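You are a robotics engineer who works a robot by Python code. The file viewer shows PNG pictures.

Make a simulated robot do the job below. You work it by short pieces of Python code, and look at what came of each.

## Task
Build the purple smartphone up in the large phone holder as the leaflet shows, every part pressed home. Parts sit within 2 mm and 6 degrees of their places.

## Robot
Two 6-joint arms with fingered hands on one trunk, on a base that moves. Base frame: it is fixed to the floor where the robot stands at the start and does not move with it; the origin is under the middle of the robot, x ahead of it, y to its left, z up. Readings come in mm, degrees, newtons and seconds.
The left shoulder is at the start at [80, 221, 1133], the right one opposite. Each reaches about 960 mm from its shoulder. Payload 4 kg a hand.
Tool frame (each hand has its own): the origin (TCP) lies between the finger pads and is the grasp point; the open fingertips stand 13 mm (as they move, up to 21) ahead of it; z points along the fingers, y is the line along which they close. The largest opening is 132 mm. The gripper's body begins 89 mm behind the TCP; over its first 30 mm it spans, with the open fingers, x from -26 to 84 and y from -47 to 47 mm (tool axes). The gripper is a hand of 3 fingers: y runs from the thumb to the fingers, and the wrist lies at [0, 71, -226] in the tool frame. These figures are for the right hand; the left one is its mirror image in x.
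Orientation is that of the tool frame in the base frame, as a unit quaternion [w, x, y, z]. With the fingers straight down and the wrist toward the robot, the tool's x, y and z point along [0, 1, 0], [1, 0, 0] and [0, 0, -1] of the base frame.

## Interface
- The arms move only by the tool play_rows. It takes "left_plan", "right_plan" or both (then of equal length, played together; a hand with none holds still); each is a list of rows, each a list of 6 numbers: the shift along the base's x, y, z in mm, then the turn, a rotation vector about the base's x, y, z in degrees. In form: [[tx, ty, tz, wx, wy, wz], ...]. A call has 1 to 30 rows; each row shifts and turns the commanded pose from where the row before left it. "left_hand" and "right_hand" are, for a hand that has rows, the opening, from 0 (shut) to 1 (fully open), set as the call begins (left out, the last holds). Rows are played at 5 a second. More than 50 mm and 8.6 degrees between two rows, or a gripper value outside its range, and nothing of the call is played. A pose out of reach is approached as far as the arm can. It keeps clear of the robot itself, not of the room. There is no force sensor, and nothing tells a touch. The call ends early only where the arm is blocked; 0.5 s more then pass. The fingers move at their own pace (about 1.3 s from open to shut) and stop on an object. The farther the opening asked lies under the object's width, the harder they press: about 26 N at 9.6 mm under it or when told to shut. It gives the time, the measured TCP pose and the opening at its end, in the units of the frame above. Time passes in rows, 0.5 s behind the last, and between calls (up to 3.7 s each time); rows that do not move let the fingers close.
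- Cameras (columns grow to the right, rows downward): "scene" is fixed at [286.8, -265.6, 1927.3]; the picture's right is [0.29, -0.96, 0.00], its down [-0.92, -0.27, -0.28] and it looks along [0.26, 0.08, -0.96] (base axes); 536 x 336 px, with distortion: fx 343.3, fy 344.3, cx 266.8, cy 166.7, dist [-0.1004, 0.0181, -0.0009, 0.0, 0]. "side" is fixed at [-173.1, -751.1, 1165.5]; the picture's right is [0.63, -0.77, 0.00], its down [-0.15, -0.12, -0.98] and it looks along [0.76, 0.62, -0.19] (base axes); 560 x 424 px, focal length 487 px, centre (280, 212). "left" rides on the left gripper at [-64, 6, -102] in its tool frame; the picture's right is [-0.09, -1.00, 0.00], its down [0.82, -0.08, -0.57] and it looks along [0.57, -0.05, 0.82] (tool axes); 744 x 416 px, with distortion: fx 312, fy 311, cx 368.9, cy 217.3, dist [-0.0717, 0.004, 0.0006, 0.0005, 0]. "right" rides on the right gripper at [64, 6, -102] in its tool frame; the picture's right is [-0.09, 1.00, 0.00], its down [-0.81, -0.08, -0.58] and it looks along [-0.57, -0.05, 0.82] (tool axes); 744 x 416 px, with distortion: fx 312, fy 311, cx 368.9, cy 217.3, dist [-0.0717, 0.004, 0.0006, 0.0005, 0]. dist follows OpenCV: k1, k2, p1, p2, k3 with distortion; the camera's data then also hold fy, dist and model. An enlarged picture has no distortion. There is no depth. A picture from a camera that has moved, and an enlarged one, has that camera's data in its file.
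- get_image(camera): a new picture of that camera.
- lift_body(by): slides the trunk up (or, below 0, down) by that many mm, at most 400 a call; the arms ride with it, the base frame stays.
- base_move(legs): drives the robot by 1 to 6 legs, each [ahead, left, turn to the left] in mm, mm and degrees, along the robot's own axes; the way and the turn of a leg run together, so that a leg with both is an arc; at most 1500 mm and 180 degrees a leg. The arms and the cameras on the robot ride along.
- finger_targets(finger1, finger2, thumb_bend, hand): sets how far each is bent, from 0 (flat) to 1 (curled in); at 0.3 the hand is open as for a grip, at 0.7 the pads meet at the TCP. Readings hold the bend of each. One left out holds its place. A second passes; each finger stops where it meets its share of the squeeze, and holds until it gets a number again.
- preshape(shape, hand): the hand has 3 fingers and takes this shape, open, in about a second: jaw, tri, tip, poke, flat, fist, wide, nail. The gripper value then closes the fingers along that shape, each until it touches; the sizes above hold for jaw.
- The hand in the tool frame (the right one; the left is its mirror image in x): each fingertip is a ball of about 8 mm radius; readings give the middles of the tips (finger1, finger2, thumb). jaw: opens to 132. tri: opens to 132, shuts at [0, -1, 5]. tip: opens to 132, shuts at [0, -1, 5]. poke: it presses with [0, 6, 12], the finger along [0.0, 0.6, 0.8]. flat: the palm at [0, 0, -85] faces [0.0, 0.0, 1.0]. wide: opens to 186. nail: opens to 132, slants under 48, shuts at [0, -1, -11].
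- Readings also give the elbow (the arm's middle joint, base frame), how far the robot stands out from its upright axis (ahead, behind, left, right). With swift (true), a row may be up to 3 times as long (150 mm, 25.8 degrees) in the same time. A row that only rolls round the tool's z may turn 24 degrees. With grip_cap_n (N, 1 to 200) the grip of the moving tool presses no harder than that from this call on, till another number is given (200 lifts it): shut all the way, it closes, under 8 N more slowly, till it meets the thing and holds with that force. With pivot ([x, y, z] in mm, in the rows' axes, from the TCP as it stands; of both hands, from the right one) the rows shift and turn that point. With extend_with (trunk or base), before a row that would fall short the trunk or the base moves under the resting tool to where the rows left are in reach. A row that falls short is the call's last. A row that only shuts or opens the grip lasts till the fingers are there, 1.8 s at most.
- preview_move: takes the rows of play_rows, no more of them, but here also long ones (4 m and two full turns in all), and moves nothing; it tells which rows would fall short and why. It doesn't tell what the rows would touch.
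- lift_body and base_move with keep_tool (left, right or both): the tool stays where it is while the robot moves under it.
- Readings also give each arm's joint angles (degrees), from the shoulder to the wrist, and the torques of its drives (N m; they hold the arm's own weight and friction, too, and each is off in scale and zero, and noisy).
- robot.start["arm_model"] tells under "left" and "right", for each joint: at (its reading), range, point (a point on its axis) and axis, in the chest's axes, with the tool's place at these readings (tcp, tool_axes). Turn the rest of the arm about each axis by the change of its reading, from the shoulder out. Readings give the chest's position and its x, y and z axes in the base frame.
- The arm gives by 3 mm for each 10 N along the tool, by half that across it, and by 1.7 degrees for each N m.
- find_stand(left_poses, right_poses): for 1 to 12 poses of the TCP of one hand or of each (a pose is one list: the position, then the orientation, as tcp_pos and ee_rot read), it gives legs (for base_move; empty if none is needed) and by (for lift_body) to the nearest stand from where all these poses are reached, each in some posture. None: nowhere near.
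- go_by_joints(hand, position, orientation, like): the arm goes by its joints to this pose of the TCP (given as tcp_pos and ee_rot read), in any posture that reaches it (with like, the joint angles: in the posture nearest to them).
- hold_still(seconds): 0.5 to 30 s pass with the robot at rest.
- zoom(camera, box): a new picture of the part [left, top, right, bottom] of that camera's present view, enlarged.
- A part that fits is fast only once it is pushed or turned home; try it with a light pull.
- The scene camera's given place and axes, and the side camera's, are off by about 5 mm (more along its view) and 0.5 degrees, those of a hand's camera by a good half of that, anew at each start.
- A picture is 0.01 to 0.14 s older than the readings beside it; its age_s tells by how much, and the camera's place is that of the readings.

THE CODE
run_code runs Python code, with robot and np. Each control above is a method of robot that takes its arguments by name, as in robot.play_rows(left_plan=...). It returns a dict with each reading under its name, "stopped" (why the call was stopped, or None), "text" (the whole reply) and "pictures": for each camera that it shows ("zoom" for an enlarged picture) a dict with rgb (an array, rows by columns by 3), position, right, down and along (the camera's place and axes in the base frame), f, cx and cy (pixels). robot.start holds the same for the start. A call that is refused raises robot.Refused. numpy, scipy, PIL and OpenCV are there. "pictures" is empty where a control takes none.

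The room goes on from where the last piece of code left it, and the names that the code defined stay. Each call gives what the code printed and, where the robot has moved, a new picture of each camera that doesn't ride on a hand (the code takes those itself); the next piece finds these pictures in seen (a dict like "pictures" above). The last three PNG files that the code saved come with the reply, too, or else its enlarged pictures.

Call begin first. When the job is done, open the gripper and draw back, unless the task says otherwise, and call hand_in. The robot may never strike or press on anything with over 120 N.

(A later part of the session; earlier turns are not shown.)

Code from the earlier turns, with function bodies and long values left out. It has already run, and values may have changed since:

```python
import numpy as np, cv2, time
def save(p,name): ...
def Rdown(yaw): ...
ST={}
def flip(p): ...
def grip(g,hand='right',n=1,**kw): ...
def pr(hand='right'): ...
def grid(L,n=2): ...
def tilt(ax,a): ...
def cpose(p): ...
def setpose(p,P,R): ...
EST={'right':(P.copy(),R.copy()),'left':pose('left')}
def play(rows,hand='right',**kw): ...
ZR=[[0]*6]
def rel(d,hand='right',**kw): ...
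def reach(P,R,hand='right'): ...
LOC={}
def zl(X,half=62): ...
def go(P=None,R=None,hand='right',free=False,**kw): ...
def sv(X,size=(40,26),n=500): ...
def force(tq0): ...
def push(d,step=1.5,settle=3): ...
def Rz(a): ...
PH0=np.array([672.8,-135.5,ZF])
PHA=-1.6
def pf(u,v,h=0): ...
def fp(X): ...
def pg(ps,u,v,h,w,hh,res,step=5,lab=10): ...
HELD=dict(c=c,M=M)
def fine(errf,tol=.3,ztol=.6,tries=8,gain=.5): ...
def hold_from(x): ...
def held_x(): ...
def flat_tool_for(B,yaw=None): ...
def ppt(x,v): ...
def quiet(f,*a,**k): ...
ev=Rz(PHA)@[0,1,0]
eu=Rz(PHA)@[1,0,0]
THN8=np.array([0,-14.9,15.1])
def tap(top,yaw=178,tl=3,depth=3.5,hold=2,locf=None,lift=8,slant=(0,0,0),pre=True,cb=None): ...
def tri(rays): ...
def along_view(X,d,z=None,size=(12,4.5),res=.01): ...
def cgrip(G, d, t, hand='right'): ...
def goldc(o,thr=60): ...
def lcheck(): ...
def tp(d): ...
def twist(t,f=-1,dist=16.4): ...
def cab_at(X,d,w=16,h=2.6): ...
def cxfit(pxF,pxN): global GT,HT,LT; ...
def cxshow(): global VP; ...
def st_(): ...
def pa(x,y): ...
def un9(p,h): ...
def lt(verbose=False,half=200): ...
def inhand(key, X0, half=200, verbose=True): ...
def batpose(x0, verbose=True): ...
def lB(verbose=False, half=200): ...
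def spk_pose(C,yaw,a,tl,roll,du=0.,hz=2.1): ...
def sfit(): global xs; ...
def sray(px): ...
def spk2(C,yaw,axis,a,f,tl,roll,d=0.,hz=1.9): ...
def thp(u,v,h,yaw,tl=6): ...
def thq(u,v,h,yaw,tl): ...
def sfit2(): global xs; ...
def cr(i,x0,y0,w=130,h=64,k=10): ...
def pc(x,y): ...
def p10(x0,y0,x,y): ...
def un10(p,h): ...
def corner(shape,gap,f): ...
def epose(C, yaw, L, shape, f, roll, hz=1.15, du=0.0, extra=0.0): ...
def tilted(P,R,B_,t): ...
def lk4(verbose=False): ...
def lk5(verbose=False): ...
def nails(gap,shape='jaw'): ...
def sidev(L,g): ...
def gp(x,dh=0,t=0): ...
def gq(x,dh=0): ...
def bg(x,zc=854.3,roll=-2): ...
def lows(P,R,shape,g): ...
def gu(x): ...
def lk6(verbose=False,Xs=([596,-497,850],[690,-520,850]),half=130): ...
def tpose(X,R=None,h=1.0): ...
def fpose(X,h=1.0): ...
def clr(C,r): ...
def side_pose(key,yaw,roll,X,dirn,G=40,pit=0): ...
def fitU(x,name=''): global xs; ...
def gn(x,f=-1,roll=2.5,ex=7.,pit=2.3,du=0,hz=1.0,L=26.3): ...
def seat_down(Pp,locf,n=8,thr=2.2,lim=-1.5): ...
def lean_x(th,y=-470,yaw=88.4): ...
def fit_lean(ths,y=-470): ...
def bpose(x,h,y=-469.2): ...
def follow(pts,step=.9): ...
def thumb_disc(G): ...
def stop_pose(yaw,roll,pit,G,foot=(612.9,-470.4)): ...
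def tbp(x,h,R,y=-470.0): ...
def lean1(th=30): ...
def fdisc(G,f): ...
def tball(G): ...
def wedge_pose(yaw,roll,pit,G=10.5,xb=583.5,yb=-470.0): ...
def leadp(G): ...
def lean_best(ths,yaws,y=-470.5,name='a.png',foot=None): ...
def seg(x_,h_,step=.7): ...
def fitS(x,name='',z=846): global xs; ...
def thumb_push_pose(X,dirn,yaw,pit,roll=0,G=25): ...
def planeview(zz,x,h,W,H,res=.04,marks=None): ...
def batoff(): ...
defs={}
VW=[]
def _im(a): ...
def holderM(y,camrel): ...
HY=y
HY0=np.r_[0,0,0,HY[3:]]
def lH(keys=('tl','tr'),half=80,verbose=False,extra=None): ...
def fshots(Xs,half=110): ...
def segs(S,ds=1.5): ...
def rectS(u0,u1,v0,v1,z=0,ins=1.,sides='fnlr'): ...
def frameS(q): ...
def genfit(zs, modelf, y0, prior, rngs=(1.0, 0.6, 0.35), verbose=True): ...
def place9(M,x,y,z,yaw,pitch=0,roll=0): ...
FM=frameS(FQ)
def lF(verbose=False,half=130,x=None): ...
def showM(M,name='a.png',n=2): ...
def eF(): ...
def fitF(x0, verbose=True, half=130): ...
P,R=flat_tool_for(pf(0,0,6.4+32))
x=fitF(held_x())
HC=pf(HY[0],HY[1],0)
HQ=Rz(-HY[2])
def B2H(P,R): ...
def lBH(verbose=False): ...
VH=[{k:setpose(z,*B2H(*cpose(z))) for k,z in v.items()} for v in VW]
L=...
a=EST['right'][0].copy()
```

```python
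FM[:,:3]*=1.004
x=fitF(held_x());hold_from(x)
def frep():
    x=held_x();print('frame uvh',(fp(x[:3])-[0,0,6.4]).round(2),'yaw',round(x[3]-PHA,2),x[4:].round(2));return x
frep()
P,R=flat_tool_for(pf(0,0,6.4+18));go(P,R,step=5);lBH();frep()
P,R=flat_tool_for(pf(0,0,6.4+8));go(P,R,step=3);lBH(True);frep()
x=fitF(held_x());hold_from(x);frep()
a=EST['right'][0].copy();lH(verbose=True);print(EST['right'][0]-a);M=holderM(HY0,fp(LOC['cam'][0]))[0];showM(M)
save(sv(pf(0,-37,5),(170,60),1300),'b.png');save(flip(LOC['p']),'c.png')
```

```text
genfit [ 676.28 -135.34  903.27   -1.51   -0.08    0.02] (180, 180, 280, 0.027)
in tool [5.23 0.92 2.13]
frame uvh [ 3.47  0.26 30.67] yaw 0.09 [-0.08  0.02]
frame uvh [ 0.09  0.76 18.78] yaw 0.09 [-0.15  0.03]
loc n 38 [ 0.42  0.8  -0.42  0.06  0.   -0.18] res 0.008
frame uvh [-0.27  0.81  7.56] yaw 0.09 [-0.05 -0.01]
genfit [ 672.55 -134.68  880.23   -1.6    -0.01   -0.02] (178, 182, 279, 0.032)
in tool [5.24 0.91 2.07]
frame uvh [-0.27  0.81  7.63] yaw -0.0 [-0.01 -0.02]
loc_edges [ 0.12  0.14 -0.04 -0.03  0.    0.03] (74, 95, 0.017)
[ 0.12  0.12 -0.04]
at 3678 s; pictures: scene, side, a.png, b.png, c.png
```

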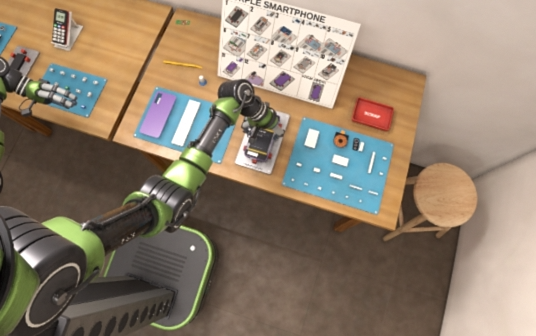

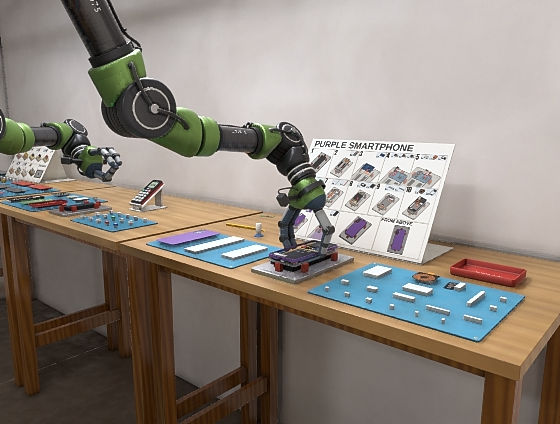

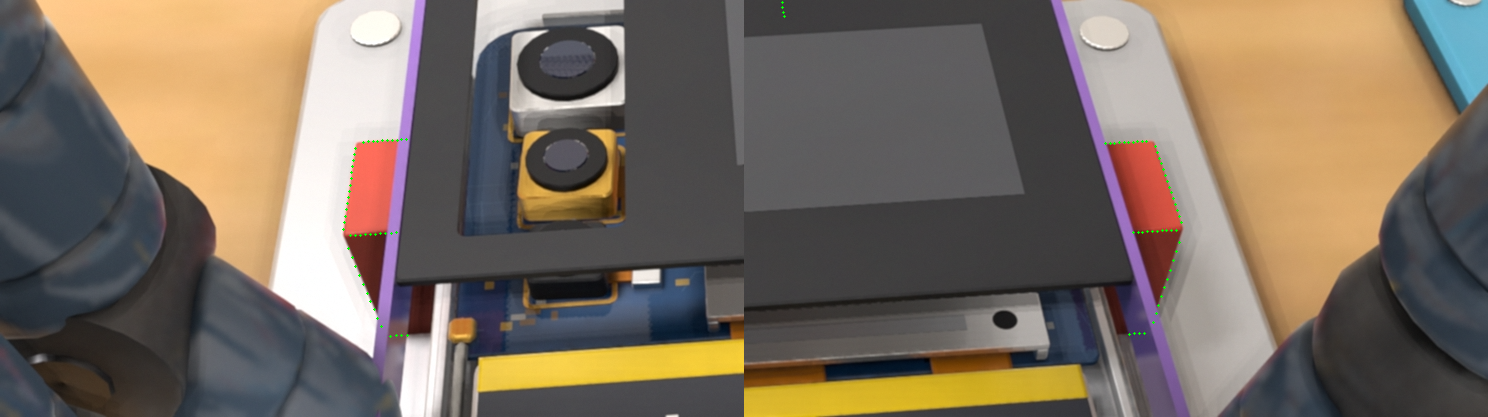

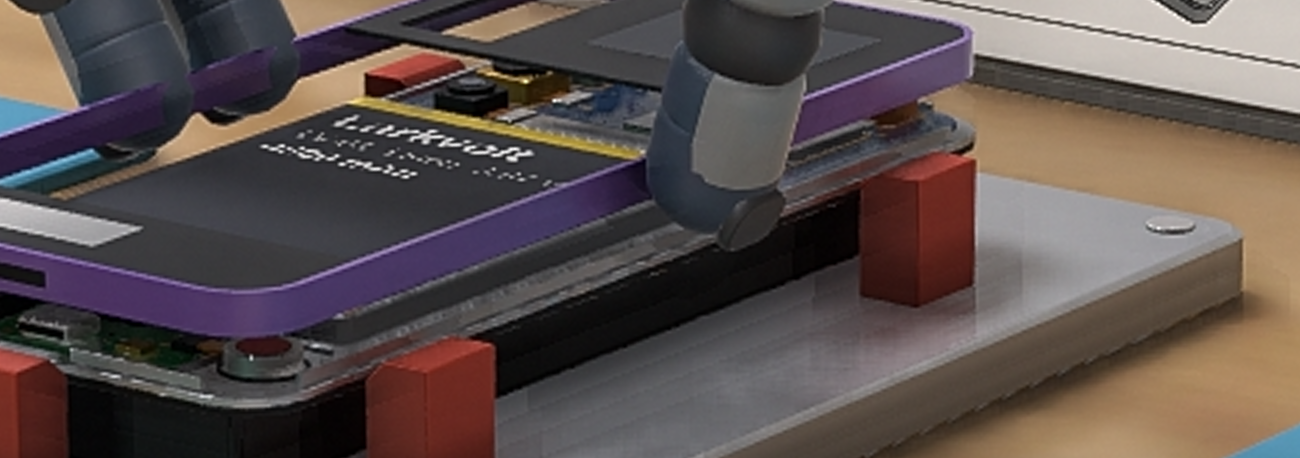

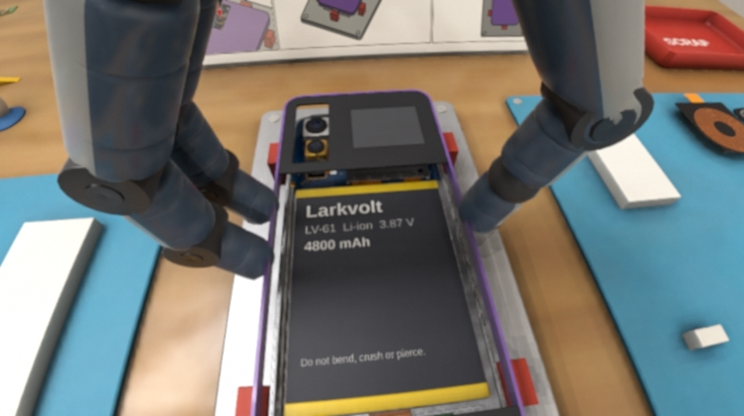

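```python
def eFr(h):
    def f():
        lBH();return pf(0,0,6.4+h)-held_x()[:3]
    return f
fine(eFr(6),tol=.2,ztol=.6,tries=6,gain=.6);frep()
fine(eFr(3.5),tol=.15,ztol=.4,tries=8,gain=.6);frep()
x=fitF(held_x());hold_from(x);frep()
save(grid([flip(zl(pf(u,v,3),62)) for u,v in((40,35),(40,-35),(-40,35),(-40,-35))],2),'a.png')
save(sv(pf(0,-37,5),(170,60),1300),'b.png')
```

```text
e [ 0.25 -0.83 -1.61];  e [ 0.22 -0.56 -0.76];  e [ 0.12 -0.29  0.08];  e [-0.22  0.97 -0.13];  e [ 0.07 -0.19  0.25]; ok
frame uvh [-0.08  0.19  5.75] yaw 0.12 [-0.05  0.12]
  e [ 0.09 -0.2  -2.27];  e [ 0.05  0.08 -0.82];  e [-0.03  0.39 -0.  ];  e [0.01 0.33 0.02];  e [ 0.28 -0.44 -0.12];  e [ 0.27 -0.41 -0.12];  e [ 0.23 -0.11 -0.31];  e [ 0.17 -0.15 -0.34];
frame uvh [-0.18  0.14  3.84] yaw 0.11 [-0.04  0.1 ]
genfit [ 672.64 -135.35  876.45   -1.53   -0.02    0.07] (182, 182, 279, 0.032)
in tool [5.22 0.91 2.06]
frame uvh [-0.16  0.14  3.85] yaw 0.07 [-0.02  0.07]
at 3688 s; pictures: scene, side, a.png, b.png
```

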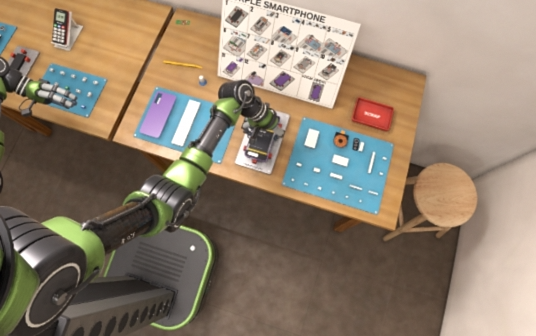

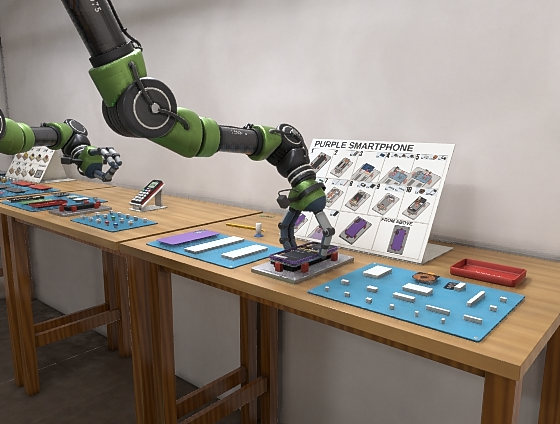

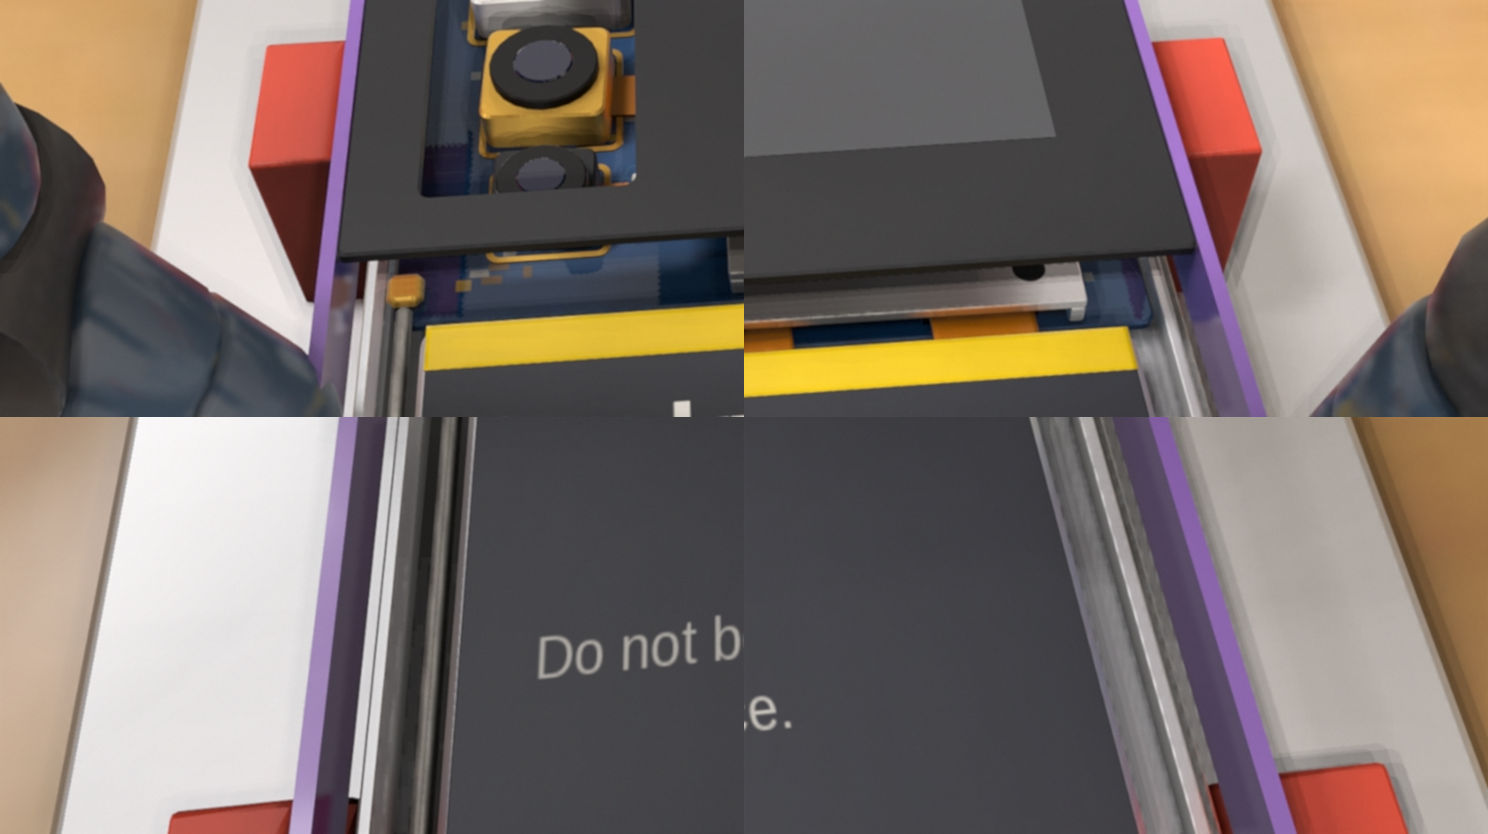

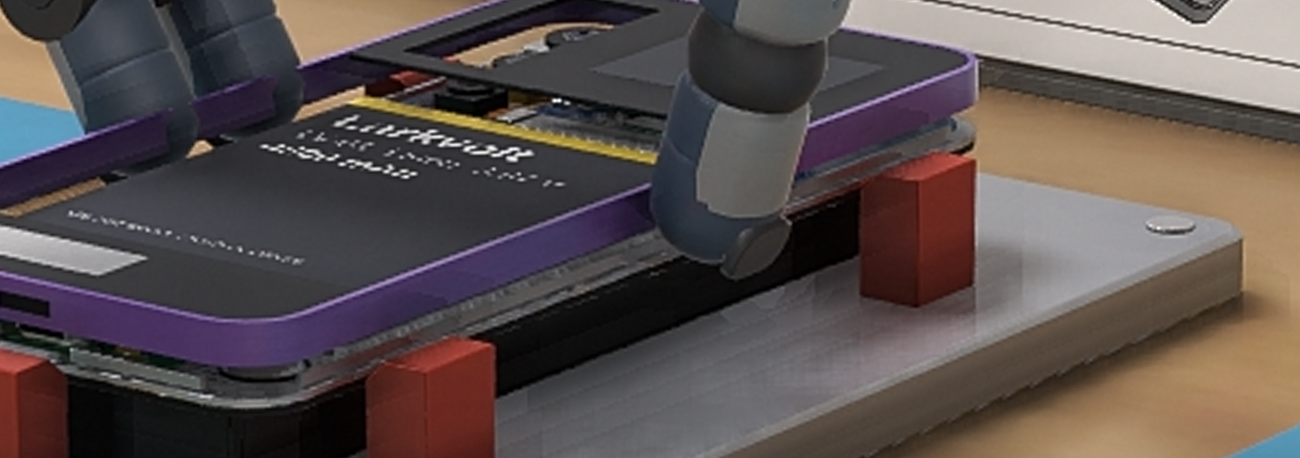

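```python
play(ZR*4,grip_cap_n=4);pr();lBH();x=fitF(held_x());hold_from(x);frep()
tq=None
for k in range(7):
    e=pf(0,0,6.4)-held_x()[:3]
    push(list(np.clip(e[:2]*.5,-.25,.25))+[-.65],step=.8);lBH()
    if tq is None: tq=ST['right_joint torques']
    x=fitF(held_x(),False);quiet(hold_from,x);frep();f=force(tq);print('   F',round(f,1),HELD['c'].round(2))
    if f>2.5: break
save(grid([flip(zl(pf(u,v,3),62)) for u,v in((40,35),(40,-35),(-40,35),(-40,-35))],2),'a.png')
save(sv(pf(0,-37,5),(170,60),1300),'b.png')
```

```text
[677.5, -137.1, 879.2] 71.5 jaw [0.48, 0.48, 0.49] [[12.0, 43.7, 4.2], [-12.2, 43.7, 4.9], [0.1, -43.5, 3.8]]
genfit [ 672.59 -135.72  876.21   -1.51   -0.05    0.33] (182, 183, 279, 0.027)
in tool [5.24 0.55 2.28]
frame uvh [-0.2  -0.22  3.61] yaw 0.09 [-0.05  0.33]
frame uvh [-0.05 -0.48  2.75] yaw 0.08 [-0.11  0.27]
   F 0.0 [5.21 0.56 2.34]
frame uvh [-0.   -0.75  2.  ] yaw 0.08 [-0.04  0.19]
   F 0.3 [5.23 0.56 2.32]
frame uvh [ 0.85 -0.02  1.59] yaw 0.08 [0.02 0.37]
   F 0.4 [5.25 0.55 2.32]
frame uvh [ 0.63 -0.46  0.87] yaw 0.01 [0.45 0.36]
   F -0.3 [5.24 0.58 2.27]
frame uvh [0.58 0.09 0.61] yaw 0.04 [0.62 0.15]
   F 1.4 [5.16 0.5  2.04]
frame uvh [ 0.53 -0.02  0.61] yaw 0.01 [0.62 0.1 ]
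   F 5.1 [4.87 0.64 1.86]
at 3694 s; pictures: scene, side, a.png, b.png
```

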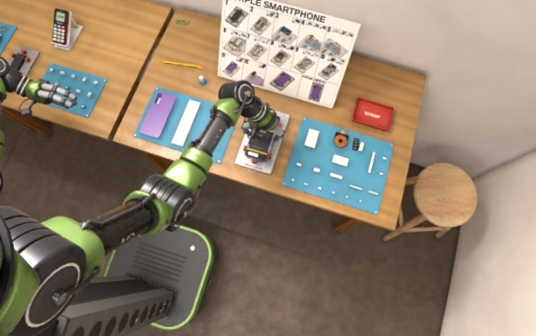

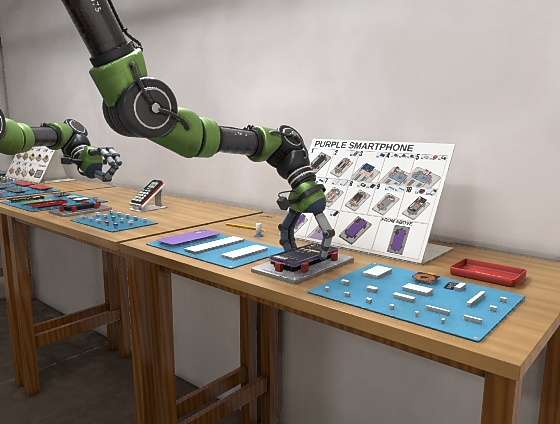

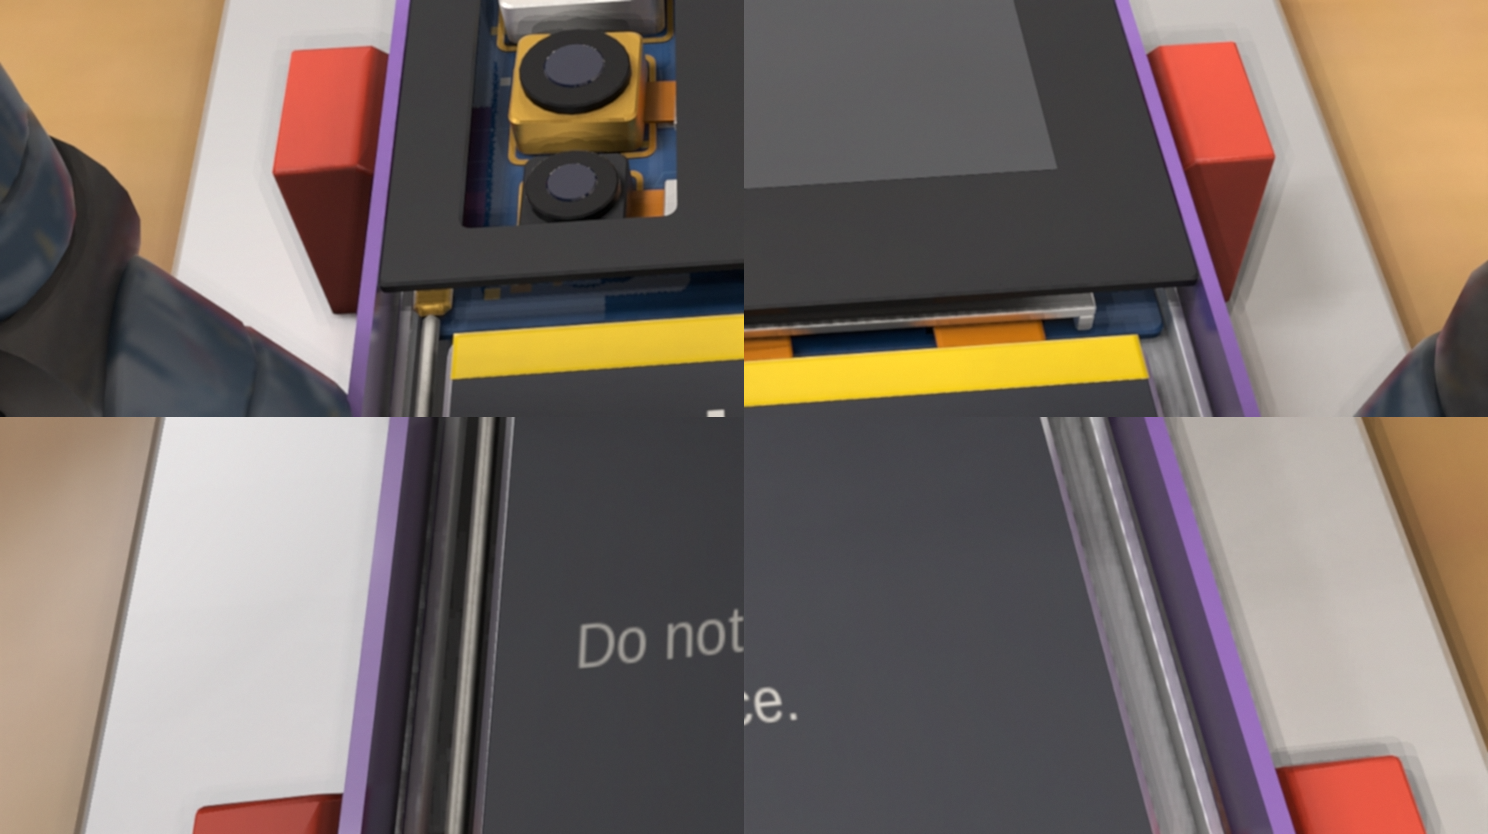

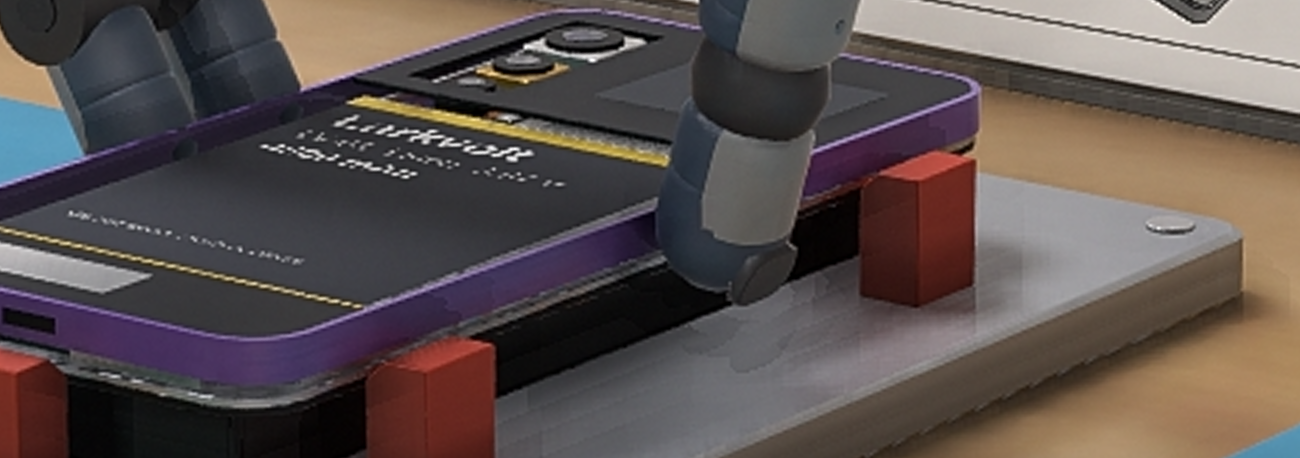

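```python
push([0,0,.6],step=.6)
for k in range(6):
    lBH();x=fitF(held_x(),False);quiet(hold_from,x);frep();f=force(tq);print('   F',round(f,1),HELD['c'].round(2))
    if x[4]<.2 or fp(x[:3])[0]<-.1: break
    push(list(-eu*.35),step=.8)
save(sv(pf(0,-37,5),(170,60),1300),'b.png')
```

```text
frame uvh [ 0.54 -0.02  0.58] yaw 0.0 [0.62 0.12]
   F 4.5 [4.76 0.65 1.84]
frame uvh [ 0.51 -0.02  0.59] yaw 0.0 [0.62 0.11]
   F 4.8 [4.77 0.65 1.82]
frame uvh [ 0.53 -0.02  0.6 ] yaw 0.01 [0.63 0.12]
   F 4.6 [4.75 0.65 1.81]
frame uvh [0.51 0.06 0.56] yaw 0.13 [0.55 0.1 ]
   F 6.3 [4.51 0.53 1.8 ]
frame uvh [0.49 0.05 0.59] yaw 0.14 [0.57 0.14]
   F 6.2 [4.51 0.51 1.78]
frame uvh [0.5  0.05 0.57] yaw 0.14 [0.57 0.15]
   F 6.5 [4.5  0.51 1.79]
at 3700 s; pictures: scene, side, b.png
```

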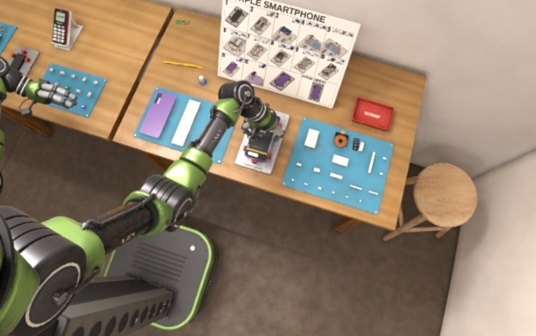

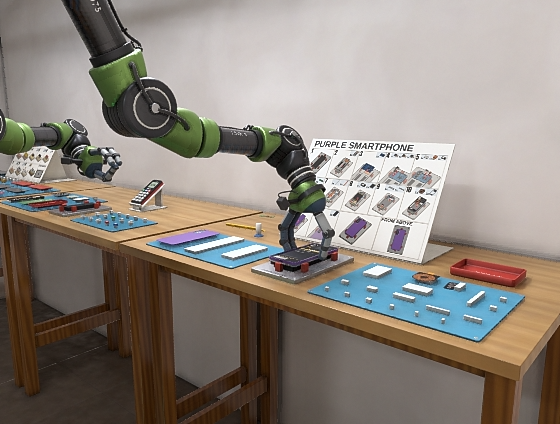

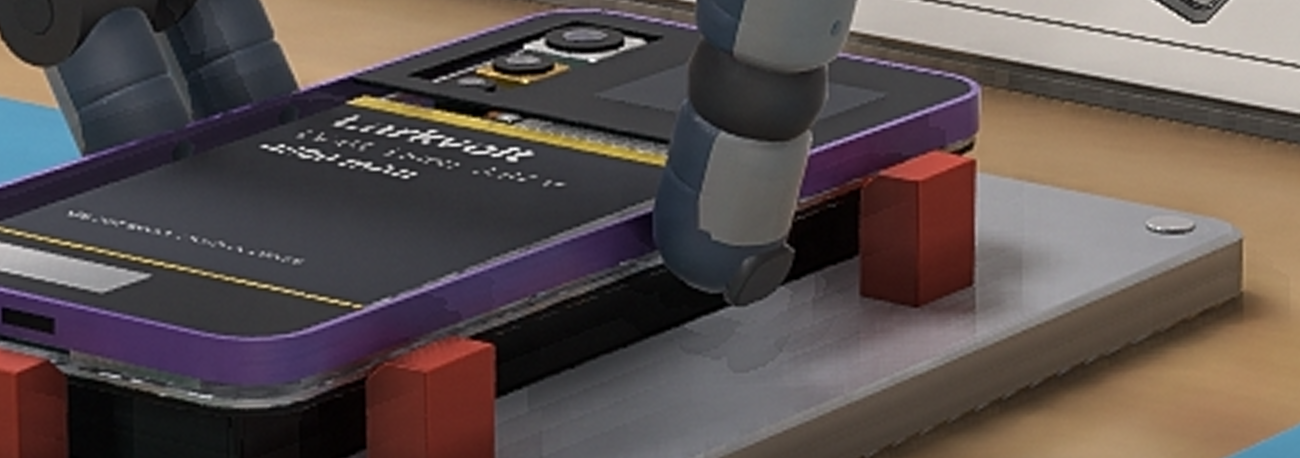

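```python
push(list(eu*1.2+[0,0,.4]),step=.7)
for k in range(5):
    lBH();x=fitF(held_x(),False);quiet(hold_from,x);frep();f=force(tq);print('   F',round(f,1),HELD['c'].round(2))
    if fp(x[:3])[2]-6.4>.9: break
    push([0,0,.5],step=.8)
save(sv(pf(-70,-20,3),(70,30),1300),'b.png')
```

```text
frame uvh [0.53 0.2  0.58] yaw 0.1 [0.57 0.09]
   F 3.9 [4.61 0.43 2.08]
frame uvh [0.51 0.24 0.6 ] yaw 0.11 [0.57 0.11]
   F 4.5 [4.65 0.41 2.06]
frame uvh [0.54 0.05 0.62] yaw 0.14 [0.58 0.17]
   F 4.7 [4.45 0.58 2.16]
frame uvh [0.56 0.23 1.23] yaw 0.04 [0.99 0.2 ]
   F 5.1 [4.5  0.46 2.25]
at 3704 s; pictures: scene, side, b.png
```

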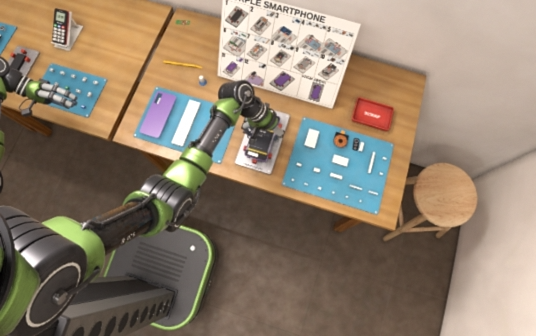

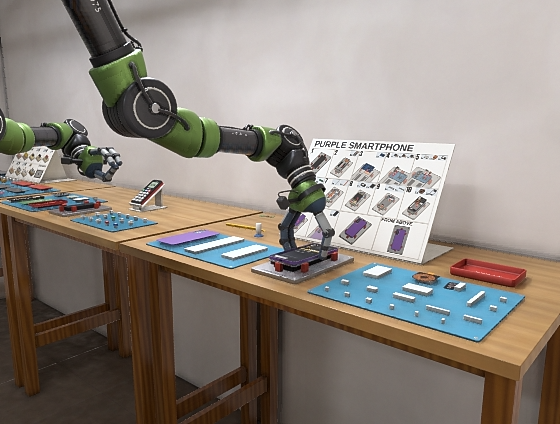

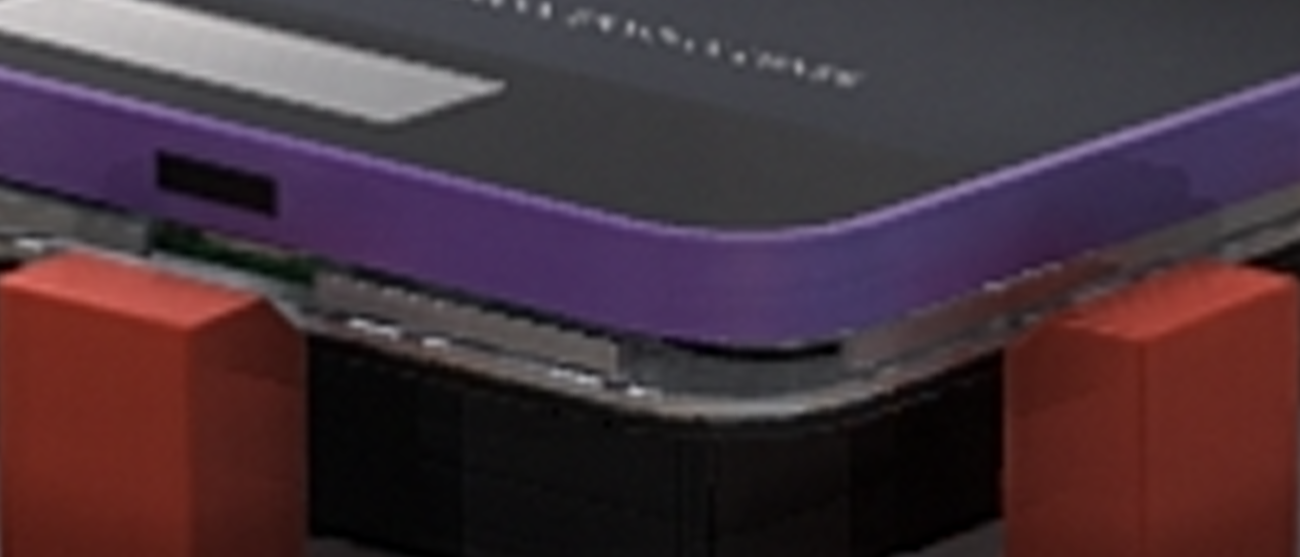

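```python
for k in range(5):
    x=held_x();push(list(-eu*.4-ev*np.clip(fp(x[:3])[1]*.5,-.2,.2)),step=.8)
    lBH();x=fitF(held_x(),False);quiet(hold_from,x);frep();f=force(tq);print('   F',round(f,1),HELD['c'].round(2))
    if fp(x[:3])[0]<.1: break
save(sv(pf(-70,-20,3),(70,30),1300),'b.png')
```

```text
frame uvh [ 0.52 -0.04  0.99] yaw 0.13 [0.81 0.24]
   F 4.5 [4.37 0.58 2.27]
frame uvh [0.51 0.11 0.82] yaw 0.08 [0.7  0.25]
   F 6.0 [4.18 0.5  2.29]
frame uvh [0.5  0.11 0.82] yaw 0.09 [0.68 0.24]
   F 5.7 [4.17 0.5  2.3 ]
frame uvh [-0.78 -0.3   1.6 ] yaw -0.03 [0.69 0.22]
   F 4.2 [4.18 0.61 2.31]
at 3708 s; pictures: scene, side, b.png
```

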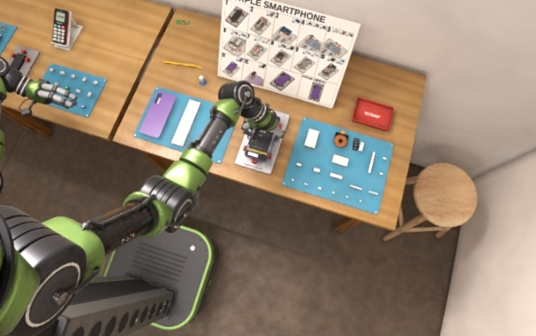

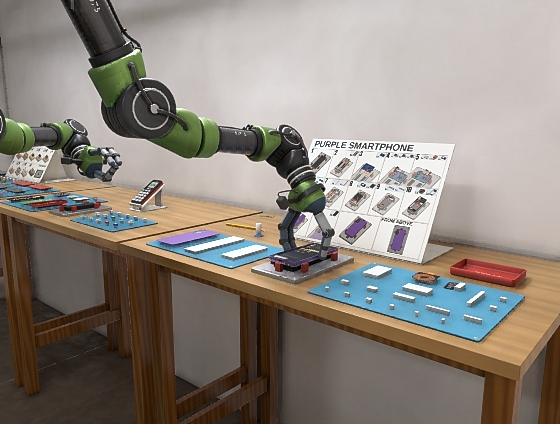

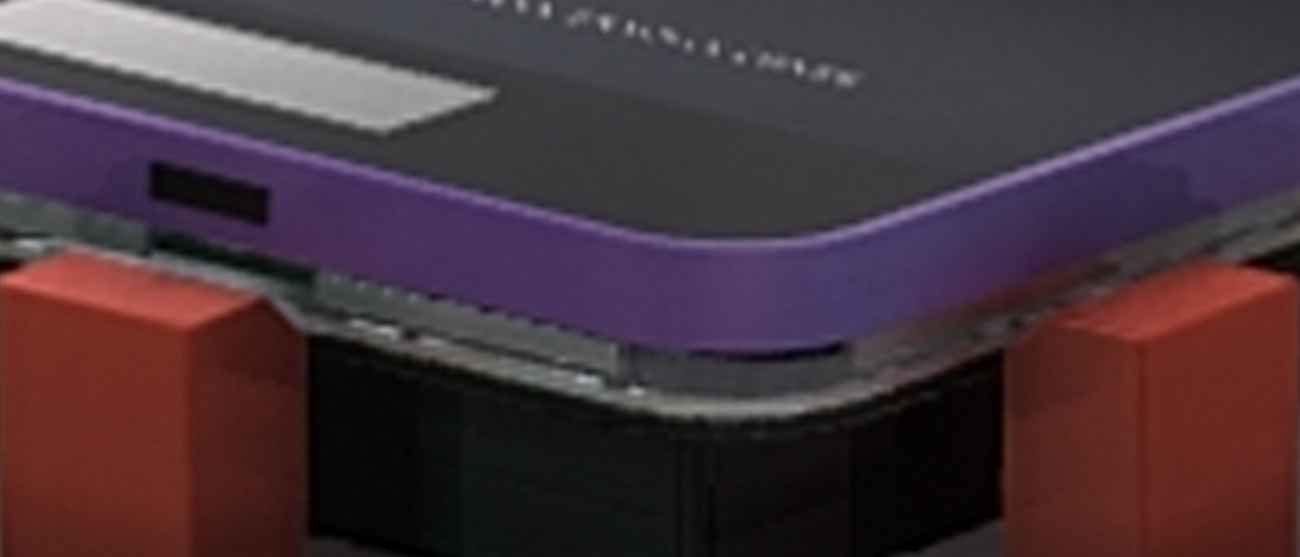

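```python
lBH(True);x=fitF(held_x());hold_from(x);frep();pr()
save(np.vstack([sv(pf(70,-33,3),(60,24),1300),sv(pf(-65,-33,3),(60,24),1300)]),'b.png')
save(grid([flip(zl(pf(u,v,3),62)) for u,v in((70,25),(70,-30),(10,36),(10,-36))],2),'a.png')
a=EST['right'][0].copy();lH(verbose=True);print(EST['right'][0]-a)
```

```text
loc n 38 [ 0.66 -0.02  0.02  0.05 -0.   -0.17] res 0.008
genfit [ 672.01 -135.8   874.22   -1.63    0.7     0.2 ] (183, 183, 281, 0.026)
in tool [4.18 0.61 2.3 ]
frame uvh [-0.78 -0.32  1.62] yaw -0.03 [0.7 0.2]
[676.7, -136.7, 876.4] 71.4 jaw [0.48, 0.48, 0.49] [[12.0, 43.7, 4.2], [-12.2, 43.7, 4.9], [0.1, -43.5, 3.8]]
loc_edges [ 0.1   0.15 -0.01 -0.04  0.01  0.04] (83, 96, 0.022)
[ 0.1   0.13 -0.02]
at 3708 s; pictures: b.png, a.png
```

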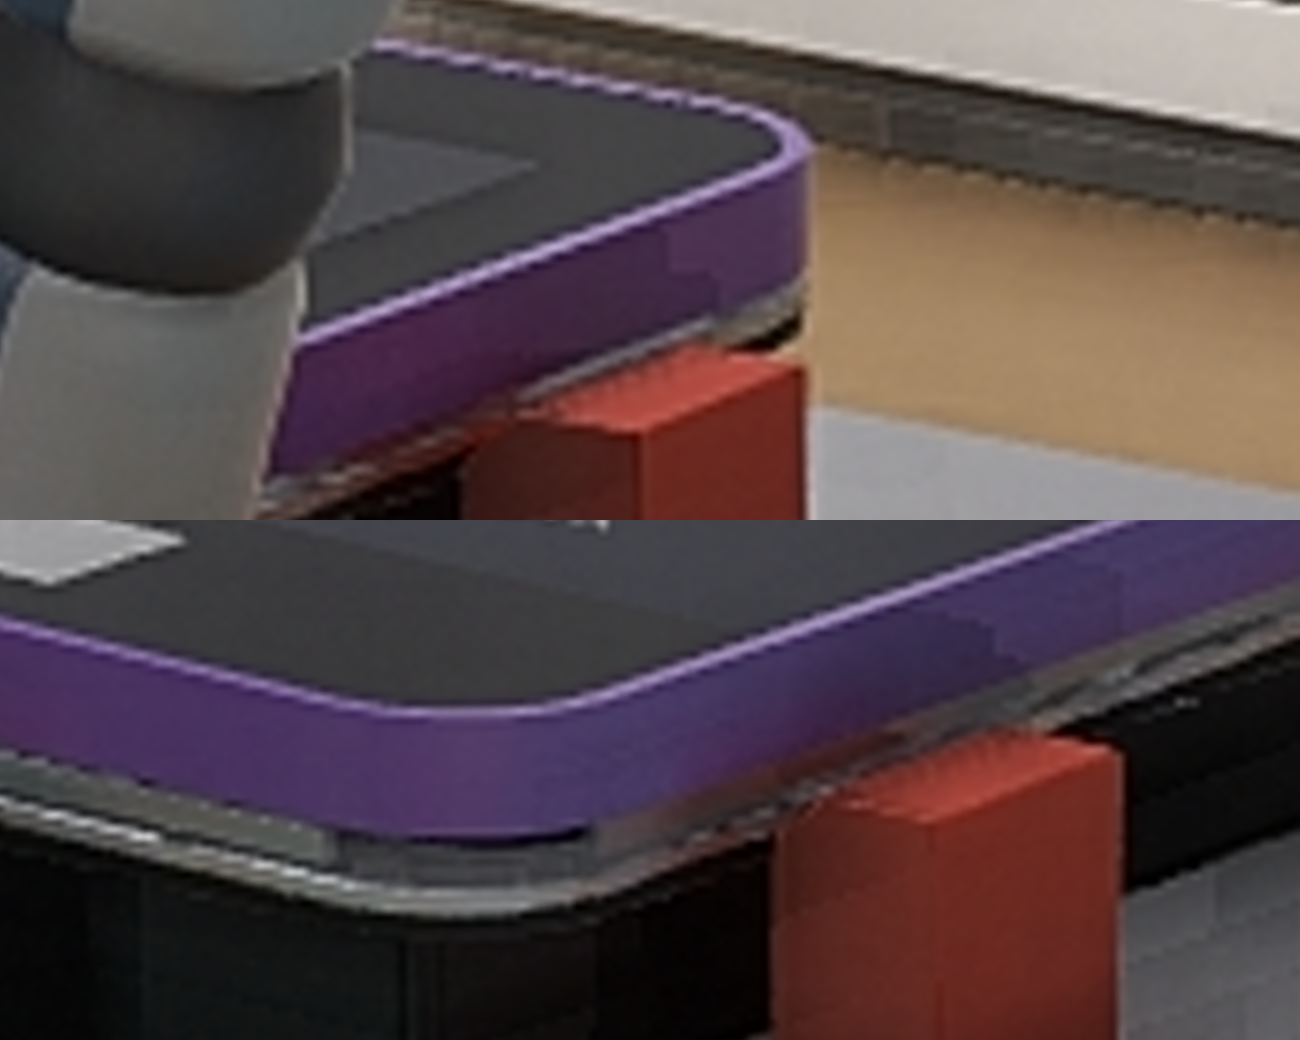

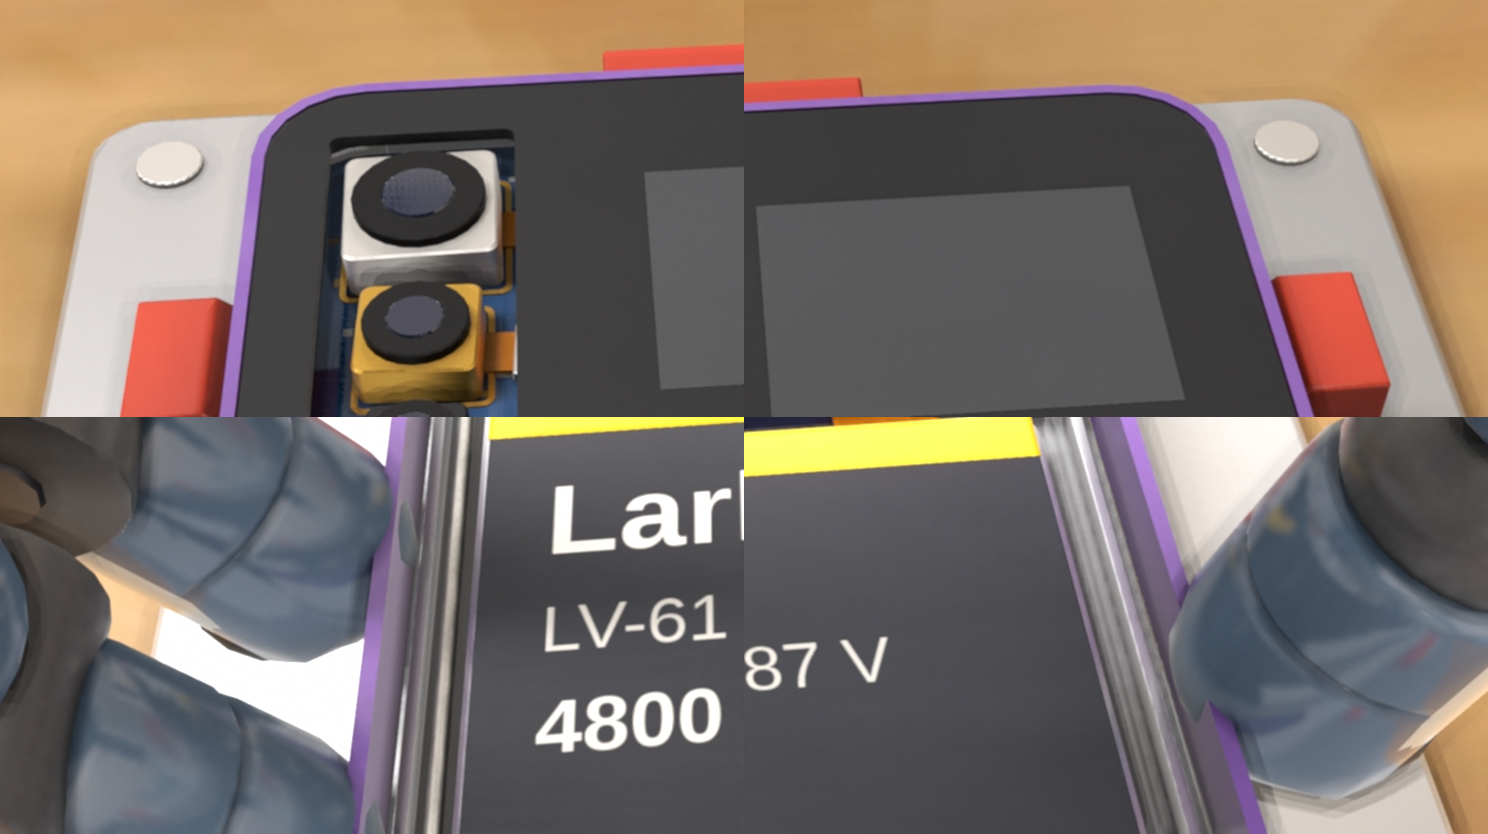

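```python
for k in range(6):
    x=held_x();e=pf(-.2,0,6.4)-x[:3]
    push(list(np.clip(e[:2]*.5,-.3,.3))+[-.5],step=.8)
    lBH();x=fitF(held_x(),False);quiet(hold_from,x);frep();f=force(tq);print('   F',round(f,1),HELD['c'].round(2))
    if fp(x[:3])[2]-6.4<.1: break
save(np.vstack([sv(pf(70,-33,3),(60,24),1300),sv(pf(-65,-33,3),(60,24),1300)]),'b.png')
```

```text
frame uvh [-0.84 -0.11  1.11] yaw -0.09 [0.32 0.18]
   F 4.3 [4.38 0.5  2.34]
frame uvh [-0.9 -0.2  0.2] yaw -0.0 [-0.28  0.21]
   F 1.5 [4.7  0.58 2.31]
frame uvh [-0.89 -0.22  0.26] yaw -0.0 [-0.23  0.21]
   F 1.5 [4.78 0.58 2.34]
frame uvh [-0.9  -0.21  0.28] yaw 0.0 [-0.22  0.22]
   F 2.0 [4.81 0.58 2.33]
frame uvh [-0.8   0.37 -0.25] yaw 0.06 [-0.07  0.16]
   F -0.7 [5.07 0.47 2.17]
at 3712 s; pictures: scene, side, b.png
```

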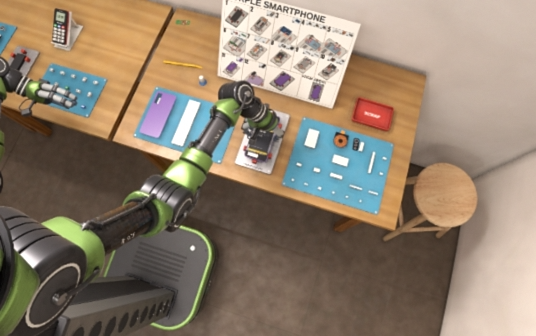

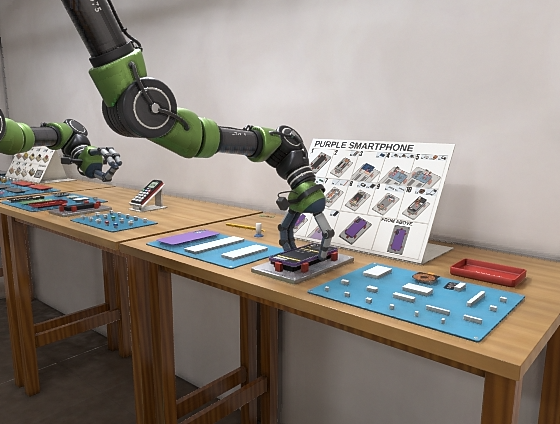

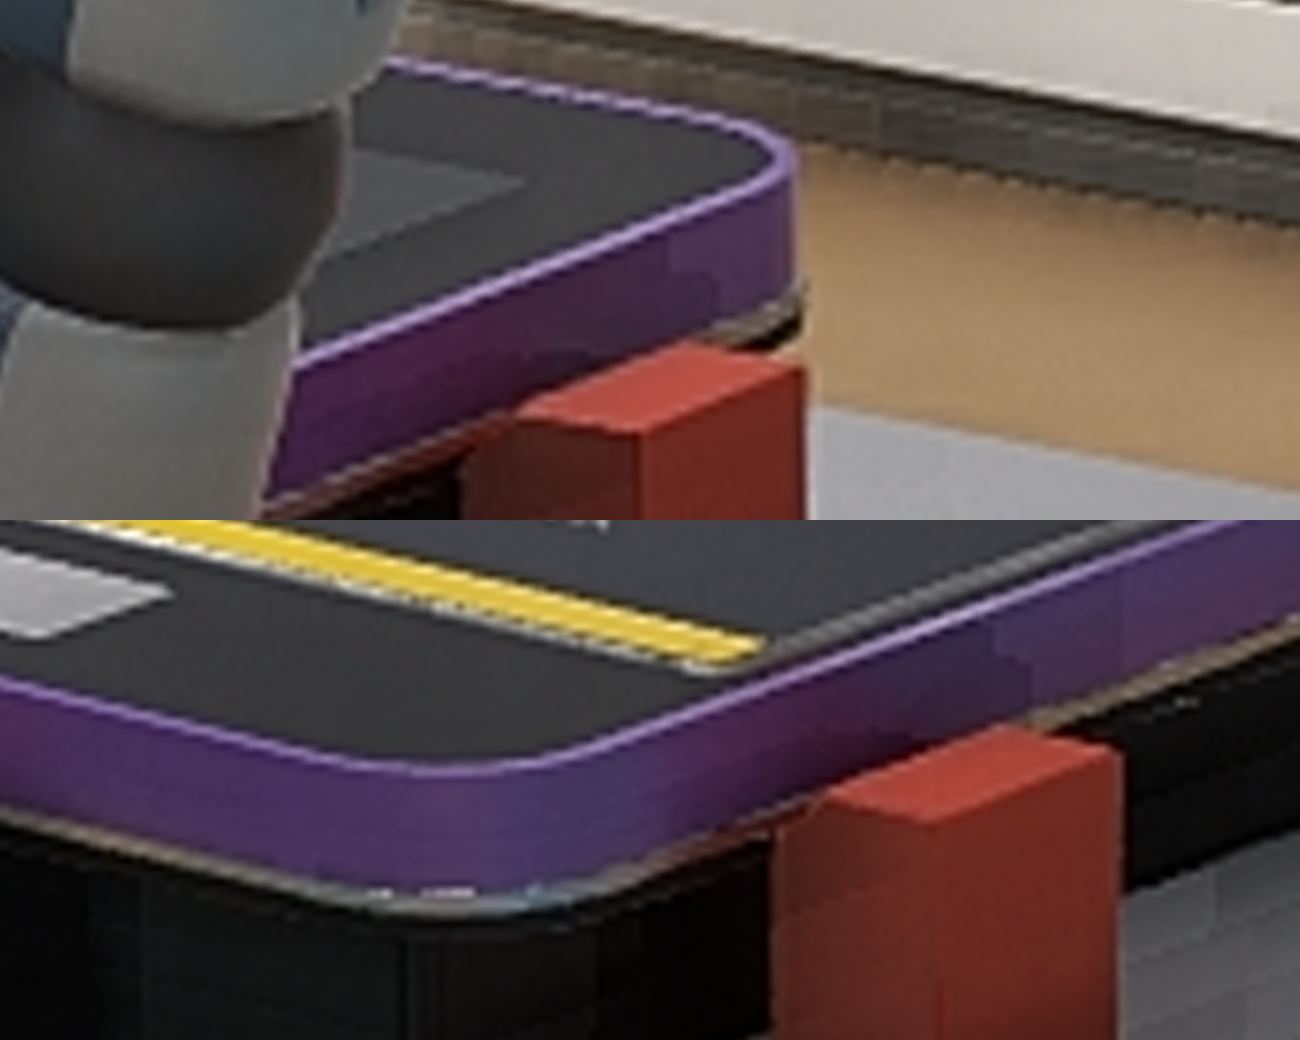

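```python
XFS=held_x();grip(.66);pr();rel([0,0,25],step=5);grip(1)
def mF(verbose=False):
    global XFS
    lBH();XFS=fitF(XFS,verbose);print('frame uvh',(fp(XFS[:3])-[0,0,6.15]).round(2),'yaw',round(XFS[3]-PHA,2),XFS[4:].round(2))
mF(True)
save(flip(LOC['p']),'a.png');print(THN8,defs['ls'][1])
```

```text
[677.3, -136.2, 873.7] 88.3 jaw [0.44, 0.44, 0.44] [[12.1, 52.2, 6.1], [-11.8, 51.2, 5.5], [0.5, -52.8, 4.1]]
genfit [ 672.02 -135.13  872.55   -1.6    -0.04    0.08] (201, 202, 288, 0.029)
frame uvh [-0.79  0.35  0.2 ] yaw -0.0 [-0.04  0.08]
[  0.  -14.9  15.1] def ls(half=200,X=None): return locE(STRIPS,[pf(-15,0,0) if X is None else X],half=half,verbose=False)
at 3716 s; pictures: scene, side, a.png
```

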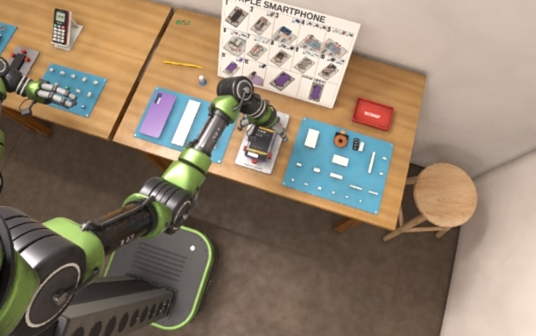

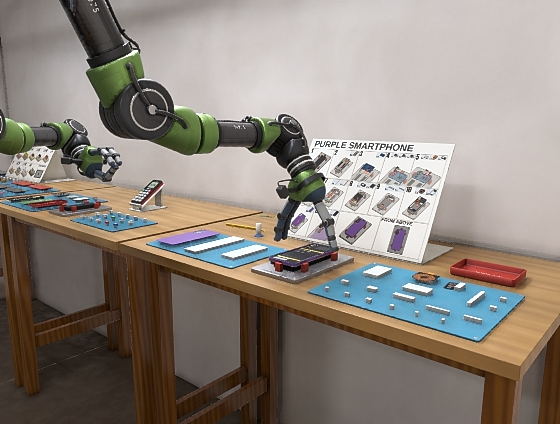

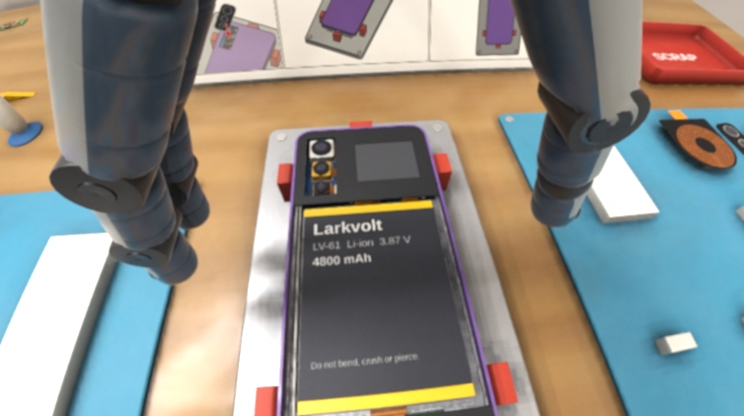

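```python
Rm=Rdown(88.4)@tilt('x',-3);top=pf(45,-8,6.35)
go(top-Rm@THN8+[0,0,16],Rm,right_hand=.08,grip_cap_n=200);play(ZR*4);lBH(True)
f=tap(top,88.4,3,depth=5,hold=4,locf=lBH,lift=12)
go(pf(5,0,33),Rdown(88.4),right_hand=1.);play(ZR*3);mF(True)
save(flip(LOC['p']),'a.png')
```

```text
loc n 38 [ 1.57  0.18 -0.04  0.02 -0.02 -0.24] res 0.012
tap F 6.8
genfit [ 672.39 -135.57  872.65   -1.57   -0.02   -0.05] (199, 201, 288, 0.035)
frame uvh [-0.41 -0.08  0.3 ] yaw 0.03 [-0.02 -0.05]
at 3729 s; pictures: scene, side, a.png
```

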